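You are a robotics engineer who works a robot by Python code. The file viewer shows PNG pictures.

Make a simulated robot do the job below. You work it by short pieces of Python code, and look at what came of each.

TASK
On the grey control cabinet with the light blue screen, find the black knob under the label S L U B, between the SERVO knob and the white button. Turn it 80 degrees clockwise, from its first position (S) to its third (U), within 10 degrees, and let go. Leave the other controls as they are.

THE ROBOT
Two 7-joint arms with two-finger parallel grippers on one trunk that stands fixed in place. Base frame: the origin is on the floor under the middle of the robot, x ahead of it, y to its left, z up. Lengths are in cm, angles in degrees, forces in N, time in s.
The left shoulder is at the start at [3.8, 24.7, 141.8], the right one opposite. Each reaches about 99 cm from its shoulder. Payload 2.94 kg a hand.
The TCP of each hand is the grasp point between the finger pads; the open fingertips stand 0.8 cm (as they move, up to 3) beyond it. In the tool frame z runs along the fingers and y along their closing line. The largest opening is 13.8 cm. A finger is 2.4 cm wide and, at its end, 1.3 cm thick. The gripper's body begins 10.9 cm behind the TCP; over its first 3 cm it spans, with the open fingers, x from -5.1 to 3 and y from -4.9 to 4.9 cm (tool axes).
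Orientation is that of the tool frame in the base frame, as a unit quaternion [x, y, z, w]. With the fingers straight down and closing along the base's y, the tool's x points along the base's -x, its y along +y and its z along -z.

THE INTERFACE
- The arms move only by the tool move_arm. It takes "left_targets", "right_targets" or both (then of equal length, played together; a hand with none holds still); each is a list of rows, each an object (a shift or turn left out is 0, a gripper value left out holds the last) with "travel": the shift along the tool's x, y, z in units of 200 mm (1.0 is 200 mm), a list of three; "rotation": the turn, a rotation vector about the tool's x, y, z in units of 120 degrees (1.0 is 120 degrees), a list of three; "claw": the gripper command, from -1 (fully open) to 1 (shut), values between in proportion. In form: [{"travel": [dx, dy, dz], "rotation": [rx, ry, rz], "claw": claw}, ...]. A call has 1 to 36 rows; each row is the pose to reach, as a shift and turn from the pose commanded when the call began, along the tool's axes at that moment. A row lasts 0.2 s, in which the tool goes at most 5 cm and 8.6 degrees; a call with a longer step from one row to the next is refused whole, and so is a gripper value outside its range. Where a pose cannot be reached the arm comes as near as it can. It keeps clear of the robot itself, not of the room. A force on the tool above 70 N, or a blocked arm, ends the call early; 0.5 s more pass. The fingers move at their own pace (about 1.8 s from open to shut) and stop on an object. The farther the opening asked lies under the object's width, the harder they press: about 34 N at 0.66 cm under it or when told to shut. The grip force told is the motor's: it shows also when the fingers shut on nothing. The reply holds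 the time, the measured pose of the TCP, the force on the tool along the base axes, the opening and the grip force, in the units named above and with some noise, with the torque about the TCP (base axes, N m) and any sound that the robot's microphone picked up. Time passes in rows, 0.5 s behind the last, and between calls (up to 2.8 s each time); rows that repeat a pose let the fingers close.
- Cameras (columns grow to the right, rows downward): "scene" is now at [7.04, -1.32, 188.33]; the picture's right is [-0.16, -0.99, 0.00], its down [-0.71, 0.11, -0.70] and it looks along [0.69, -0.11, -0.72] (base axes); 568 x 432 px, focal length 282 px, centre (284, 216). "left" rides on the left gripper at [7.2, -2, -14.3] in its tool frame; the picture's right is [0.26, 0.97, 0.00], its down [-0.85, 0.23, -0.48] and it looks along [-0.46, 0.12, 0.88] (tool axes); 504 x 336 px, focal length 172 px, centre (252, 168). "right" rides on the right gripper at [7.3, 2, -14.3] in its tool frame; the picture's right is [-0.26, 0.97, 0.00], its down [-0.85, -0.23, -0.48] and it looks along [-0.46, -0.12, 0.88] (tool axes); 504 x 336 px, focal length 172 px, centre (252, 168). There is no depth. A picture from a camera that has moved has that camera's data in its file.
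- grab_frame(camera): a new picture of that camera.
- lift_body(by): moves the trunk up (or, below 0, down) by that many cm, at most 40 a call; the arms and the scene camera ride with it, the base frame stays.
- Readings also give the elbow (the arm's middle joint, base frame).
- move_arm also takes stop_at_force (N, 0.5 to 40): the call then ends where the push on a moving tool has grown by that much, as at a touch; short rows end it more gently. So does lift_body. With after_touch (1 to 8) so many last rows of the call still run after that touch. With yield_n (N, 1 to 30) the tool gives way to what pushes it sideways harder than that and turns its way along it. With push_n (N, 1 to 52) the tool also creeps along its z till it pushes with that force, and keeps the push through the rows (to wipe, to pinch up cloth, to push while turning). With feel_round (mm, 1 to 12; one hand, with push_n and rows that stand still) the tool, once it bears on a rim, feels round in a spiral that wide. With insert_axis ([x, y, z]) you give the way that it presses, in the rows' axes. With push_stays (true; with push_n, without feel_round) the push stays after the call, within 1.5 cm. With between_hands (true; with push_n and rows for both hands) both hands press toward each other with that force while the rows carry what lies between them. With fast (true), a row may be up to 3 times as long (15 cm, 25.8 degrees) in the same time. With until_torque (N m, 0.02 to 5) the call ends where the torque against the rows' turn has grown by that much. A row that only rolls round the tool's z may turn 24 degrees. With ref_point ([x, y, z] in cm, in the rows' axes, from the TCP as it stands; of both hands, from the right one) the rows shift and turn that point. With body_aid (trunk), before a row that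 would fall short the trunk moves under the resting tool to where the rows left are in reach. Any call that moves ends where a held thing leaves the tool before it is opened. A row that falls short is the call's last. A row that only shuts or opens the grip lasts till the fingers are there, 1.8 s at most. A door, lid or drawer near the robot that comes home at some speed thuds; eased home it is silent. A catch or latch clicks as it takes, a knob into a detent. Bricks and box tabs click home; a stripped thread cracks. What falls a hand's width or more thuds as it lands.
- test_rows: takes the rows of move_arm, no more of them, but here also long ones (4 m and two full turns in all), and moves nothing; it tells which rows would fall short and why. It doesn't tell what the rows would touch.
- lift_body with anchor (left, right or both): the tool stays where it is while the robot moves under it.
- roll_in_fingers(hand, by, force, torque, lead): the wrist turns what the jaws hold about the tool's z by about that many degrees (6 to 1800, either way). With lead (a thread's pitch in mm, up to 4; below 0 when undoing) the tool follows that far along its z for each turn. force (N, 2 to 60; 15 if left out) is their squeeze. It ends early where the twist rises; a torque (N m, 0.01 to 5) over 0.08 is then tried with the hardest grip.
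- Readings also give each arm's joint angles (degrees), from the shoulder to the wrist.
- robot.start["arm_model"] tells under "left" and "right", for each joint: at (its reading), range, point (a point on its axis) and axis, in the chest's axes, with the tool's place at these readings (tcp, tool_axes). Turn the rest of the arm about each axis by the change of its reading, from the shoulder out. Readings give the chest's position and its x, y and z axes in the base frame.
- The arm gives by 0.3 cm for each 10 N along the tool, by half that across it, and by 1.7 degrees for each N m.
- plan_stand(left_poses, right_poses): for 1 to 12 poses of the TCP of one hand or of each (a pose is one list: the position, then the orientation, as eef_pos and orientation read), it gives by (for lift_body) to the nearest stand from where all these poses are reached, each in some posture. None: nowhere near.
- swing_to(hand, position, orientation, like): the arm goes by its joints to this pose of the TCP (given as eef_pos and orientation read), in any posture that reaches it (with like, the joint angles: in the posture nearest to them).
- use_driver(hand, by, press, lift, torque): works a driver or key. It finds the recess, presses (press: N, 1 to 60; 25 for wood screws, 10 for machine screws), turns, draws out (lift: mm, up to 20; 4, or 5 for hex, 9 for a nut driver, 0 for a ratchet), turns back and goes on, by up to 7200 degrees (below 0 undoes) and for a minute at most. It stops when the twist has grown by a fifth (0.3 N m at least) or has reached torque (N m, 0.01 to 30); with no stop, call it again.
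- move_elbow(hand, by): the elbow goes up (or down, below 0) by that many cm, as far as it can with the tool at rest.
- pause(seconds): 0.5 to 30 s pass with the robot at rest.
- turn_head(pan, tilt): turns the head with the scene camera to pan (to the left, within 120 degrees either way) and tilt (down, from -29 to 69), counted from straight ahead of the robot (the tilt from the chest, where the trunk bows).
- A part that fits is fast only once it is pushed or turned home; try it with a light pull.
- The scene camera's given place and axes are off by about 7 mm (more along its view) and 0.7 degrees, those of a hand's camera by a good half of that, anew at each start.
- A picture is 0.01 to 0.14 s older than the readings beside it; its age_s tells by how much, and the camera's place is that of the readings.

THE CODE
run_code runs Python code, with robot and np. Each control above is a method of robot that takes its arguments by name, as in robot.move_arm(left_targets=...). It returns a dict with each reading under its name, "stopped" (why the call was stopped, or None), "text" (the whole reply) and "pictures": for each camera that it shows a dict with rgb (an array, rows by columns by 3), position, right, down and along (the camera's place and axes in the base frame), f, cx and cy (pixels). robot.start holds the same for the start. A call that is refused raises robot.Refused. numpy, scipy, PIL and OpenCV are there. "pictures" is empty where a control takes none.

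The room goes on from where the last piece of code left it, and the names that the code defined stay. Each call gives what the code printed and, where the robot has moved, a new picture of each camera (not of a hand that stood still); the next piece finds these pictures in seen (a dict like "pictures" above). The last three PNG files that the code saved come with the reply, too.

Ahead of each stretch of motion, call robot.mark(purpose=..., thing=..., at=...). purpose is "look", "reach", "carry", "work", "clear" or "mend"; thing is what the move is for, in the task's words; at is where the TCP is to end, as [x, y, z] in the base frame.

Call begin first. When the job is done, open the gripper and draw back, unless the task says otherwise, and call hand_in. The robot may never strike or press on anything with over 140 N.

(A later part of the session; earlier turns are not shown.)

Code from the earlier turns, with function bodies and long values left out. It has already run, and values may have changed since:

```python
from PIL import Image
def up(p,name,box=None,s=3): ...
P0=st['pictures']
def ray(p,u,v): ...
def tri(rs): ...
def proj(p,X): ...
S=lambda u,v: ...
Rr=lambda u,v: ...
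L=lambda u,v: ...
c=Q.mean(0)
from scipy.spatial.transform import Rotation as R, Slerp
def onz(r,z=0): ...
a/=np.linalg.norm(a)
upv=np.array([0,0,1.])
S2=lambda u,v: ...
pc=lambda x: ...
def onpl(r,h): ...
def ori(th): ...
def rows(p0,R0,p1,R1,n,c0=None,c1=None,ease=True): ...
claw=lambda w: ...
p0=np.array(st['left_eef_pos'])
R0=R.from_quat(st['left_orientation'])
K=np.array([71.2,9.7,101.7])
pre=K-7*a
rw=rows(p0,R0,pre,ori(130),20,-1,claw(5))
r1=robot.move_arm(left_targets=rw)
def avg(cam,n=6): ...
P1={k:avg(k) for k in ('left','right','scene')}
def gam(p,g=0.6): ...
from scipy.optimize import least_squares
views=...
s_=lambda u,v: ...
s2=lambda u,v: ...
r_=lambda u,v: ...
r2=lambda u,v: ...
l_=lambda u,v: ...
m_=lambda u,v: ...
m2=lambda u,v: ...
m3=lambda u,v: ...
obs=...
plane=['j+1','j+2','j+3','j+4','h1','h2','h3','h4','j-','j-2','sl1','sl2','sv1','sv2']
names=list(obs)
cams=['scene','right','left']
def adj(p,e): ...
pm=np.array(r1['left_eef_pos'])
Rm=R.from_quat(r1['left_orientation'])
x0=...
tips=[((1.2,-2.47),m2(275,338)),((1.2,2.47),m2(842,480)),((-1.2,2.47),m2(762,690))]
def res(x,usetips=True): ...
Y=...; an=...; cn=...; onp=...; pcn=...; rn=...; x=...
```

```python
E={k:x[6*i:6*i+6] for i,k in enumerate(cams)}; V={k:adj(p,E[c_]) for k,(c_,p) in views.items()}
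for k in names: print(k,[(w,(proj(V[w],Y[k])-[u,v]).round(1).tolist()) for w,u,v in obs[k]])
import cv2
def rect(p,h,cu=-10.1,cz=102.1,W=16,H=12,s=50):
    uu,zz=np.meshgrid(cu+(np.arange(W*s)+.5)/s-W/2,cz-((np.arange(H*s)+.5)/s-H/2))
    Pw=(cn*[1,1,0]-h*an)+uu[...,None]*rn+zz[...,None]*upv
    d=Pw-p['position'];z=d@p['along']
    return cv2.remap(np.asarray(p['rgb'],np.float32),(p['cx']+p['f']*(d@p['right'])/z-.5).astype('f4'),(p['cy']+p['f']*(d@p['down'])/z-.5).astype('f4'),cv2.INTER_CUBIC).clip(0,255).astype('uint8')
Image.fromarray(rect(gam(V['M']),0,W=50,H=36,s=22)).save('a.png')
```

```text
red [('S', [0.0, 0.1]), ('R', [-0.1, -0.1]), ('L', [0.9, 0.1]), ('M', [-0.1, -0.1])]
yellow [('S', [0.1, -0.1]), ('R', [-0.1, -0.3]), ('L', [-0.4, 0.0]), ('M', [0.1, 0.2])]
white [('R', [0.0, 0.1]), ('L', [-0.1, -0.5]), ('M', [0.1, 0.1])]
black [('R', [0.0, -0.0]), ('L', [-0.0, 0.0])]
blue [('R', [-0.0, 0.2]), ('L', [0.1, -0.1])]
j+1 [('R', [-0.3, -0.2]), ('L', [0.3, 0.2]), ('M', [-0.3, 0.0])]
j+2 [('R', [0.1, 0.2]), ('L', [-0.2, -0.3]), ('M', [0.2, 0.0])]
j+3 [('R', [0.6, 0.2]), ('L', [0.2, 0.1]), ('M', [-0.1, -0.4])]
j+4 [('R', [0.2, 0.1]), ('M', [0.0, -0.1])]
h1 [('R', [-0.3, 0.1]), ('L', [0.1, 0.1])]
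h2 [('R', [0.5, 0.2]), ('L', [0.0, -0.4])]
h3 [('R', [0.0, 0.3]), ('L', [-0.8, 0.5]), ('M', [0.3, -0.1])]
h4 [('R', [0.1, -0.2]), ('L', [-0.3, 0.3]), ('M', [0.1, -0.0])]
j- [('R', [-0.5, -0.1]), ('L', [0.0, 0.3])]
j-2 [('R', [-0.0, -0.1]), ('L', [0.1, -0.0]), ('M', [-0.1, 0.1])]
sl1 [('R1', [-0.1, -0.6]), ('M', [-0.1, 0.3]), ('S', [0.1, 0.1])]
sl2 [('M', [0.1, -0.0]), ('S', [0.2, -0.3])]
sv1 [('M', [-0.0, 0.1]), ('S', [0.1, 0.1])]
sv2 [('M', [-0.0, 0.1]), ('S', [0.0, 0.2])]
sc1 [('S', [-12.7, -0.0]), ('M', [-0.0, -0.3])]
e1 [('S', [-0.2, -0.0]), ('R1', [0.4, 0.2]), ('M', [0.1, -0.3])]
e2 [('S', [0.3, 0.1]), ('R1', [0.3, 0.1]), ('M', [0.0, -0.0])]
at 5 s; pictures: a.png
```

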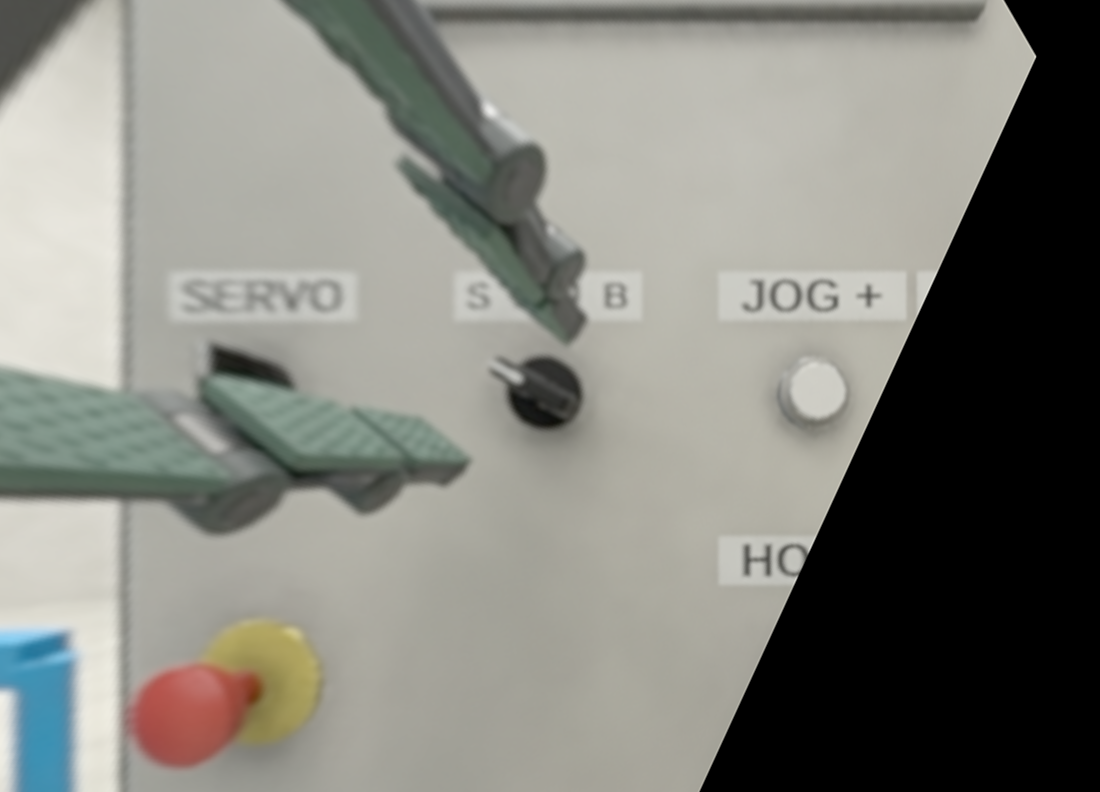

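```python
del obs['sc1']; names=list(obs)
x0=np.concatenate([x[:21]]+[Y[k] for k in names])
so=least_squares(res,x0,loss='soft_l1');x=so.x
an=np.array([np.cos(np.radians(x[18])),np.sin(np.radians(x[18])),0]);rn=np.cross(an,upv);cn=c+x[19]*an
M=adj(P1['left'],x[12:18])
kc=onp(ray(M,*m2(486,334)[1:]),0.35); K0=kc+0.35*an
print(so.cost,x[12:21],K0,pcn(K0),Rm.inv().apply(K0-pm))
a,rt=an,rn
G=K0-4.15*a
d=Rm.inv().apply(G-pm);print(G,d)
assert abs(d[2]-4.15)<0.3 and abs(d[1]+.55)<.3 and abs(d[0])<.4
robot.mark(purpose="reach",thing="black knob under the label S L U B",at=G.tolist())
r2_=robot.move_arm(left_targets=rows(pm,Rm,G,ori(120),7,claw(5),claw(2.4)),stop_at_force=8)
print(r2_['text'])
P2={k:avg(k,4) for k in ('left','right')}
up(gam(P2['left']),'a.png',(206,120,306,210),10)
up(gam(P2['right']),'c.png',(300,190,370,260),14)
```

```text
12.854801030744383 [  0.129  -0.08   -0.047  -0.049  -0.028   0.285 -46.432  -0.306   2.658] [ 71.881   8.368 102.144] [-10.171 102.144   0.   ] [-0.116 -0.535  8.363]
[ 69.021  11.375 102.144] [-0.175 -0.491  4.213]
clock: 7.4
left_eef_pos: [69.02, 11.57, 102.14]
left_orientation: [-0.081, 0.703, -0.564, 0.426]
left_contact_force: [0.9, 0.2, -0.6]
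left_ft_torque: [0.02, -0.01, 0.05]
left_opening: 2.41
left_finger_force: 0.1
left_joint angles: [18.9, 26.1, -18.9, 83.3, 114.8, -27.2, -24.3]
left_elbow: [17.51, 39.5, 109.86]
right_eef_pos: [35.41, -2.56, 120.77]
right_orientation: [0.001, 1.0, 0.0, -0.001]
right_contact_force: [-0.1, 0.3, 0.0]
right_ft_torque: [0.01, 0.02, 0.0]
right_opening: 13.81
right_finger_force: 0.1
right_joint angles: [70.1, 32.5, -50.2, 115.7, -95.7, 111.3, -88.5]
right_elbow: [39.45, -34.82, 134.46]
left joints allow a turn about the tool's z of: [150.0, -230.0]
trunk travel left (down, up): [-58.2, 15.2]
chest position: [0.24, 0.1, 141.08]
chest axes: [[1.0, 0.0, -0.006], [0.0, 1.0, -0.0001], [0.006, 0.0001, 1.0]]
head pan, tilt: [-9.0, 45.7]
at 7 s; pictures: scene, left, a.png, c.png
```

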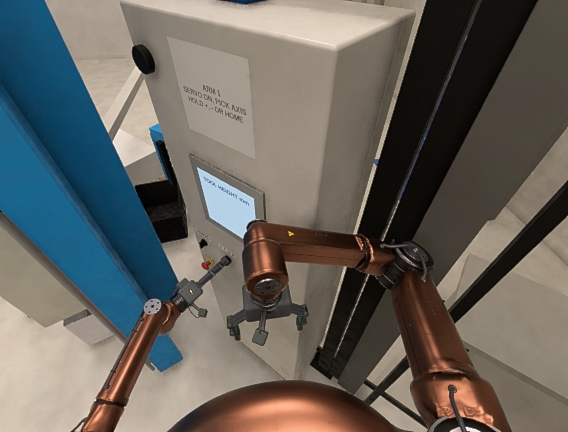

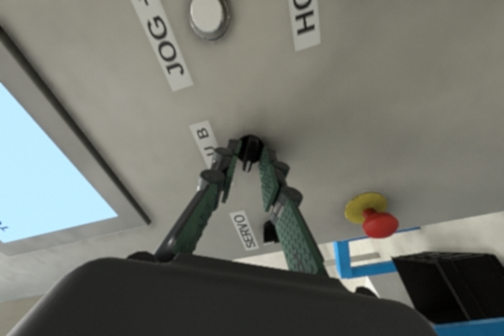

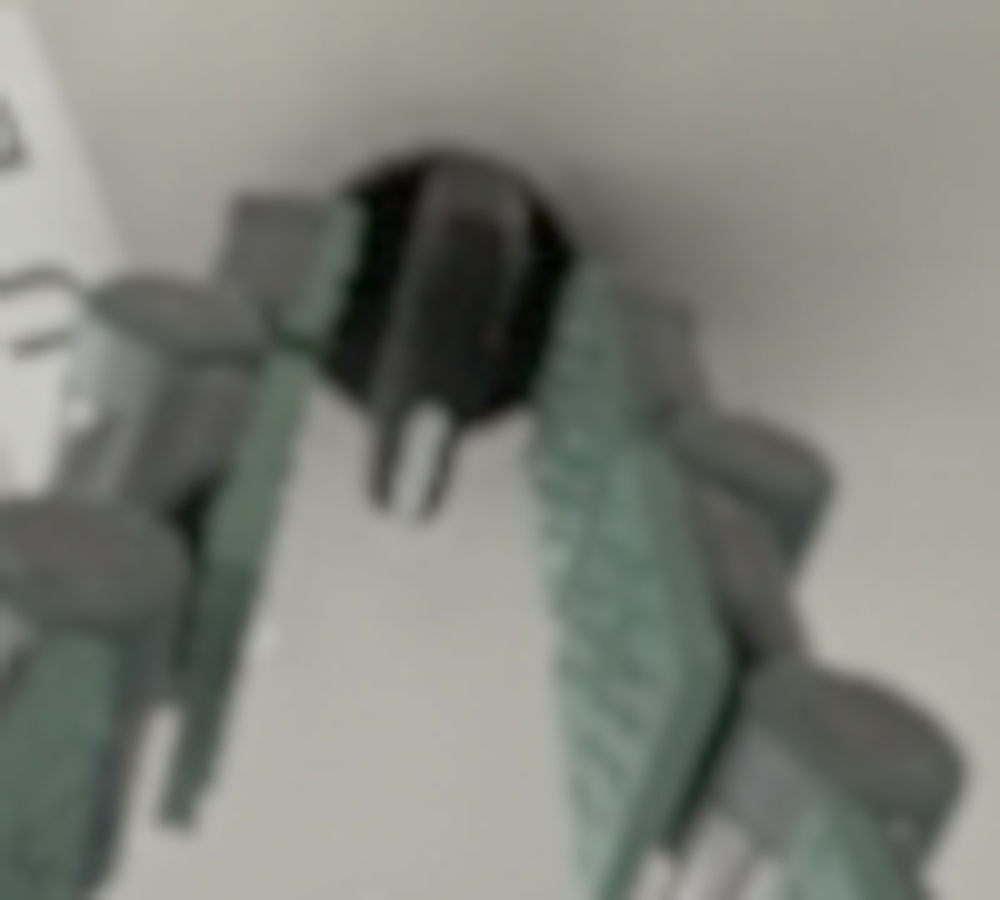

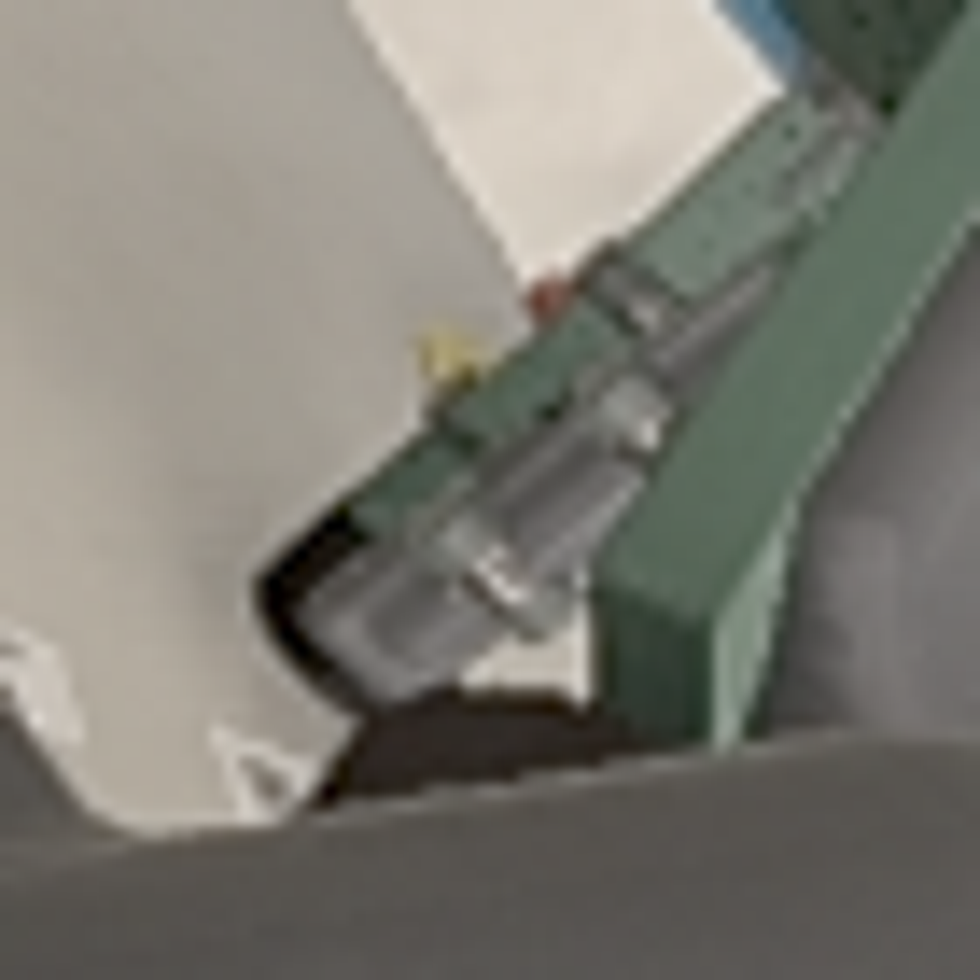

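```python
p2=np.array(r2_['left_eef_pos']);R2=R.from_quat(r2_['left_orientation'])
M2=adj(P2['left'],x[12:18])
n2=lambda u,v:ray(M2,206+u/10,120+v/10)
T=lambda y:R2.inv().apply(y-p2)
print('K0',T(K0),'base',T(onp(n2(441,287),0.35)))
p,q=onp(n2(405,520),2.7),onp(n2(480,215),2.7);print(T(p),T(q),T((p+q)/2),np.degrees(np.arctan2(*(pcn(p)-pcn(q))[:2])))
for uv in ((367,205),(580,255),(522,455)):print(T(onp(n2(*uv),1.5)))
```

```text
K0 [ 0.115 -0.078  4.292] base [ 0.157 -0.114  3.942]
[-1.568 -0.042  1.593] [ 1.898 -0.163  1.591] [ 0.165 -0.102  1.592] -61.52115019905051
[ 1.294 -1.191  2.789]
[1.33  1.094 2.793]
[-1.102  1.154  2.794]
at 7 s; pictures: none, as the robot has not moved
```

```python
dd=np.array([0.09,-0.07,0.1])
robot.mark(purpose="reach",thing="black knob under the label S L U B",at=(p2+R2.apply(dd)).tolist())
r3=robot.move_arm(left_targets=[{'travel':(dd/20).tolist(),'claw':1}]*3)
print(r3['text'])
P3={k:avg(k,4) for k in ('left',)}
up(gam(P3['left']),'a.png',(206,120,306,210),10)
```

```text
clock: 8.2
left_eef_pos: [68.98, 11.54, 102.15]
left_orientation: [-0.085, 0.702, -0.565, 0.425]
left_contact_force: [0.4, 1.5, -0.2]
left_mean force: [0.31, 0.7, -0.64]
left_ft_torque: [0.02, 0.02, 0.04]
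left_opening: 0.93
left_finger_force: 27.0
left_joint angles: [18.7, 25.9, -18.7, 83.3, 115.0, -27.2, -24.3]
left_elbow: [17.59, 39.4, 110.03]
right_eef_pos: [35.41, -2.53, 120.77]
right_orientation: [0.001, 1.0, 0.0, -0.001]
right_contact_force: [-0.3, -0.2, -0.1]
right_mean force: [0.06, -0.33, -0.44]
right_ft_torque: [0.02, 0.03, 0.01]
right_opening: 13.81
right_finger_force: 0.0
right_joint angles: [70.1, 32.5, -50.2, 115.7, -95.7, 111.3, -88.5]
right_elbow: [39.45, -34.82, 134.46]
left joints allow a turn about the tool's z of: [150.0, -230.0]
trunk travel left (down, up): [-58.2, 15.2]
chest position: [0.25, 0.13, 141.08]
chest axes: [[1.0, 0.0001, -0.0061], [-0.0001, 1.0, -0.0003], [0.0061, 0.0003, 1.0]]
head pan, tilt: [-9.0, 45.7]
at 8 s; pictures: scene, left, a.png
```

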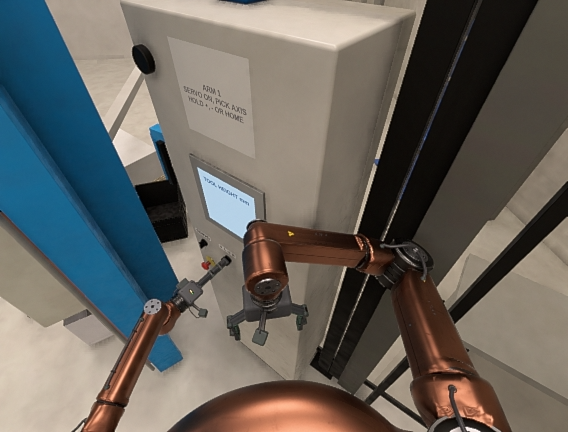

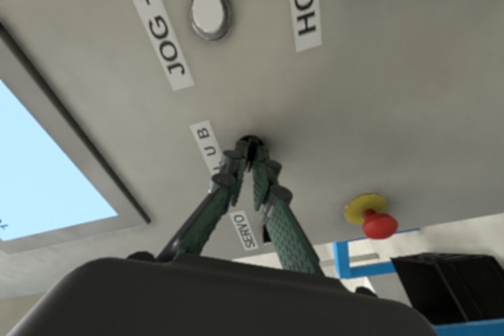

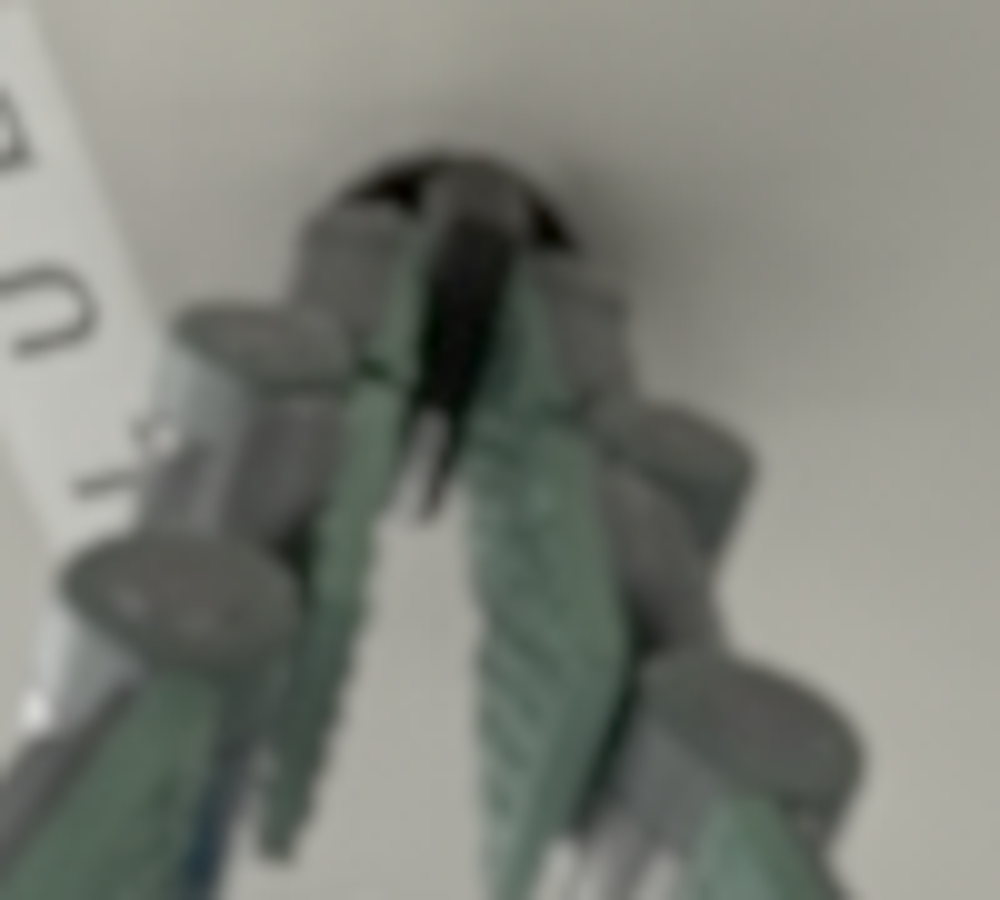

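```python
robot.mark(purpose="work",thing="black knob under the label S L U B",at=list(r3['left_eef_pos']))
n=16
rw=[{'rotation':[0,0,float(80*(1-np.cos(np.pi*i/n))/2/120)]} for i in range(1,n+1)]
r4=robot.move_arm(left_targets=rw,until_torque=1.0)
print(r4['text'])
def roll(r):
    xx=R.from_quat(r['left_orientation']).apply([1,0,0]);return np.degrees(np.arctan2(xx@rt,xx[2]))%360
print(roll(r3),roll(r4))
P4={k:avg(k,4) for k in ('left',)}
up(gam(P4['left']),'a.png',(206,120,306,210),10)
Image.fromarray(rect(gam(adj(P4['left'],x[12:18])),2.7)).save('b.png')
```

```text
clock: 11.8
left_eef_pos: [69.01, 11.44, 102.16]
left_orientation: [0.388, 0.591, -0.16, 0.689]
left_contact_force: [-0.1, -0.2, 0.1]
left_ft_torque: [-0.19, -0.1, -0.05]
left_opening: 0.93
left_finger_force: 33.6
left_joint angles: [16.3, 17.9, -9.3, 84.0, 101.1, -35.0, -99.0]
left_elbow: [16.06, 35.22, 107.8]
right_eef_pos: [35.4, -2.56, 120.77]
right_orientation: [0.001, 1.0, 0.0, -0.001]
right_contact_force: [-0.8, -0.2, -0.5]
right_ft_torque: [0.03, 0.04, 0.02]
right_opening: 13.81
right_finger_force: 0.0
right_joint angles: [69.9, 32.5, -50.3, 115.7, -95.9, 111.2, -88.6]
right_elbow: [39.4, -34.8, 134.15]
left joints allow a turn about the tool's z of: [70.0, -310.0]
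trunk travel left (down, up): [-58.2, 15.2]
chest position: [0.27, -0.01, 141.25]
chest axes: [[1.0, -0.0001, -0.0059], [0.0001, 1.0, -0.0001], [0.0059, 0.0001, 1.0]]
head pan, tilt: [-9.0, 45.7]
heard: click, click
120.04732219792137 200.2119489706409
at 12 s; pictures: scene, left, a.png, b.png
```

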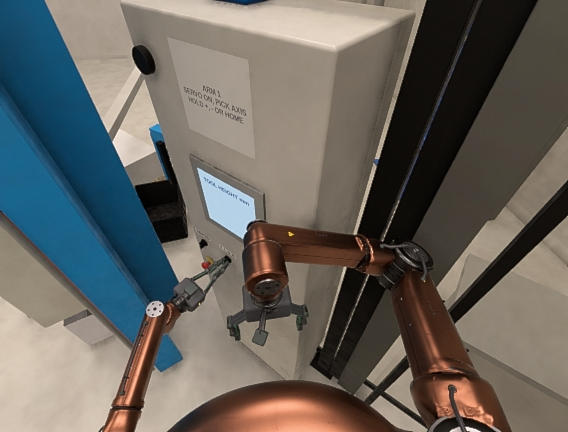

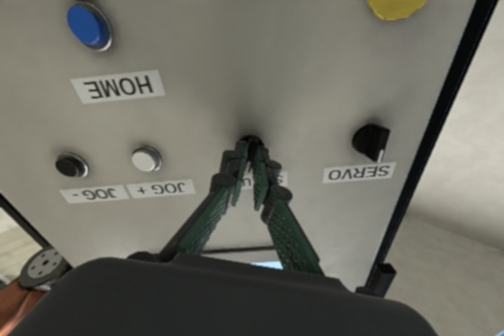

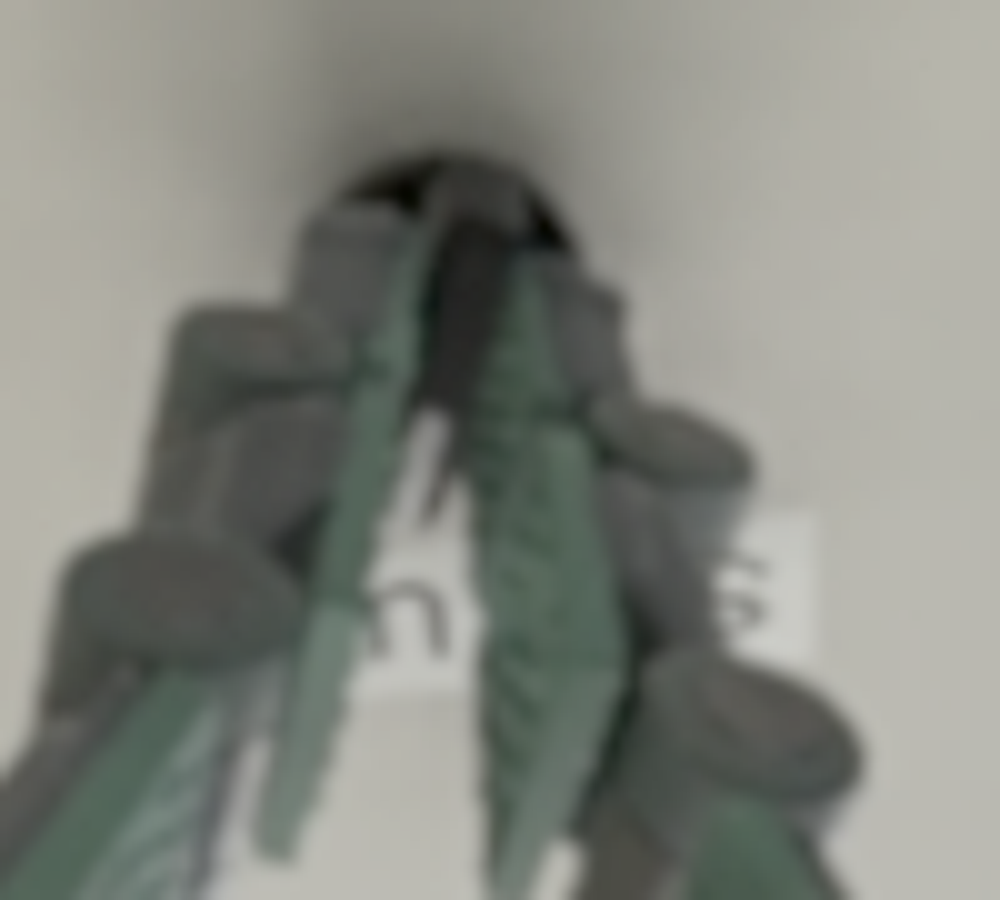

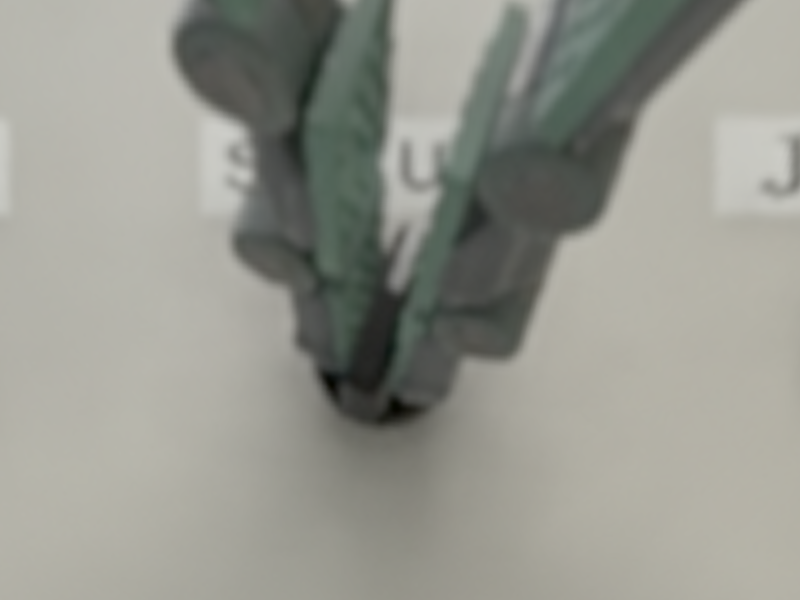

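```python
p4=np.array(r4['left_eef_pos'])
robot.mark(purpose="clear",thing="black knob under the label S L U B",at=(p4-13*a).tolist())
n=9
rw=[{'claw':claw(3)}]+[{'travel':[0,0,float(-13*(1-np.cos(np.pi*i/n))/2/20)],'claw':float(claw(3+10.8*i/n)) if i<n else -1} for i in range(1,n+1)]
r5=robot.move_arm(left_targets=rw)
print(r5['text'])
P5={k:avg(k,6) for k in ('left','right')}
M5=adj(P5['left'],x[12:18])
Image.fromarray(rect(gam(M5),2.7)).save('a.png')
Image.fromarray(rect(gam(M5),0,W=56,H=36,s=20)).save('b.png')
up(gam(P5['right']),'c.png',(300,190,370,260),14)
```

```text
clock: 14.6
left_eef_pos: [60.13, 20.67, 102.08]
left_orientation: [0.39, 0.591, -0.16, 0.688]
left_contact_force: [-0.5, -1.0, 0.7]
left_ft_torque: [0.0, 0.02, 0.0]
left_opening: 13.8
left_finger_force: 0.1
left_joint angles: [2.7, 25.4, -2.7, 96.3, 107.6, -41.2, -99.9]
left_elbow: [7.13, 40.78, 107.48]
right_eef_pos: [35.4, -2.55, 120.77]
right_orientation: [0.001, 1.0, 0.0, -0.001]
right_contact_force: [0.2, 0.3, 1.0]
right_ft_torque: [0.04, -0.03, 0.0]
right_opening: 13.81
right_finger_force: 0.0
right_joint angles: [70.0, 32.5, -50.3, 115.7, -95.8, 111.2, -88.5]
right_elbow: [39.4, -34.8, 134.15]
left joints allow a turn about the tool's z of: [70.0, -300.0]
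trunk travel left (down, up): [-58.2, 15.2]
chest position: [0.27, -0.01, 141.22]
chest axes: [[1.0, 0.0, -0.0059], [0.0, 1.0, -0.0002], [0.0059, 0.0002, 1.0]]
head pan, tilt: [-9.0, 45.7]
at 15 s; pictures: scene, left, a.png, b.png, c.png
```

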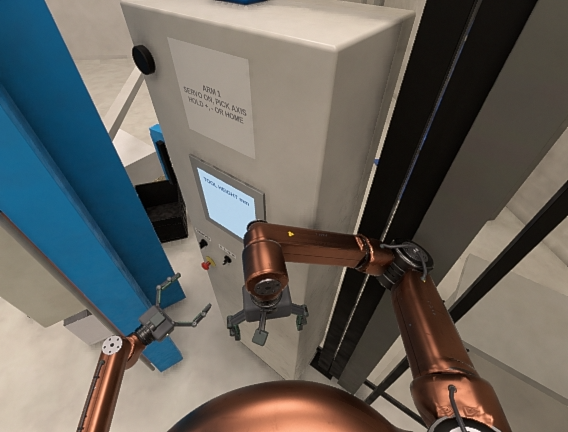

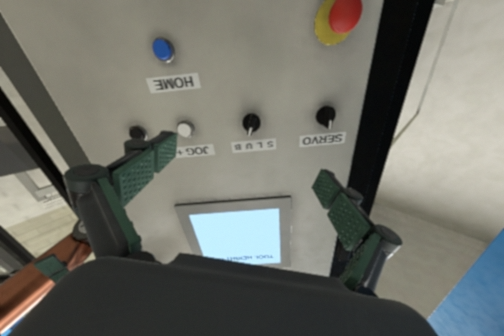

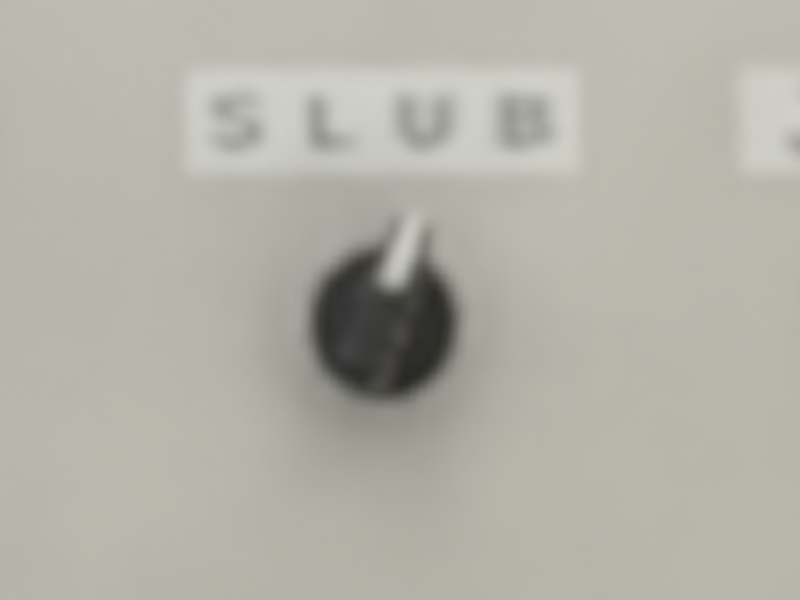

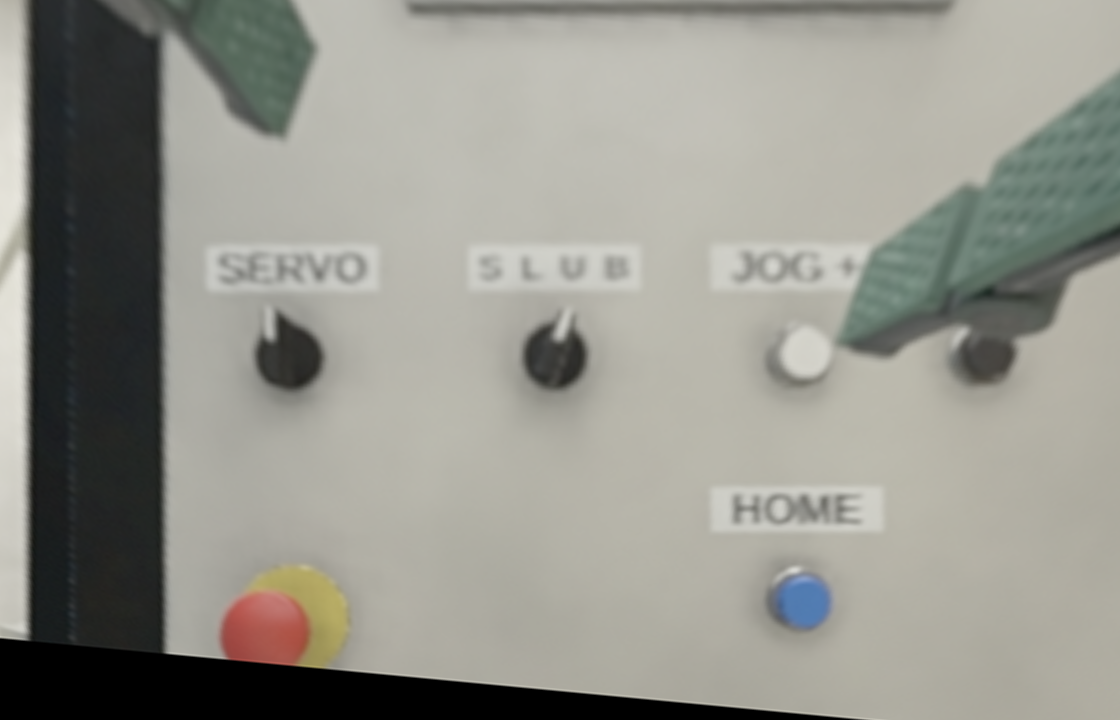

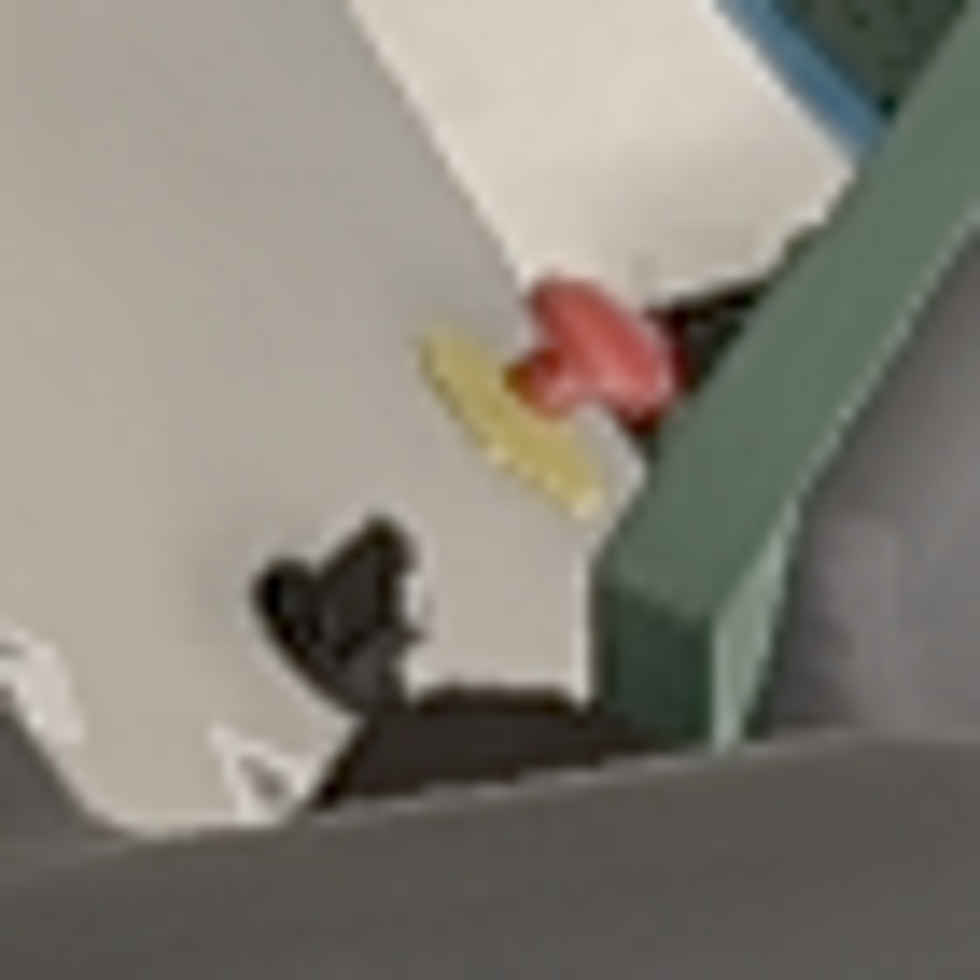

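Request:
hand_in()

```text
Handed in.
```

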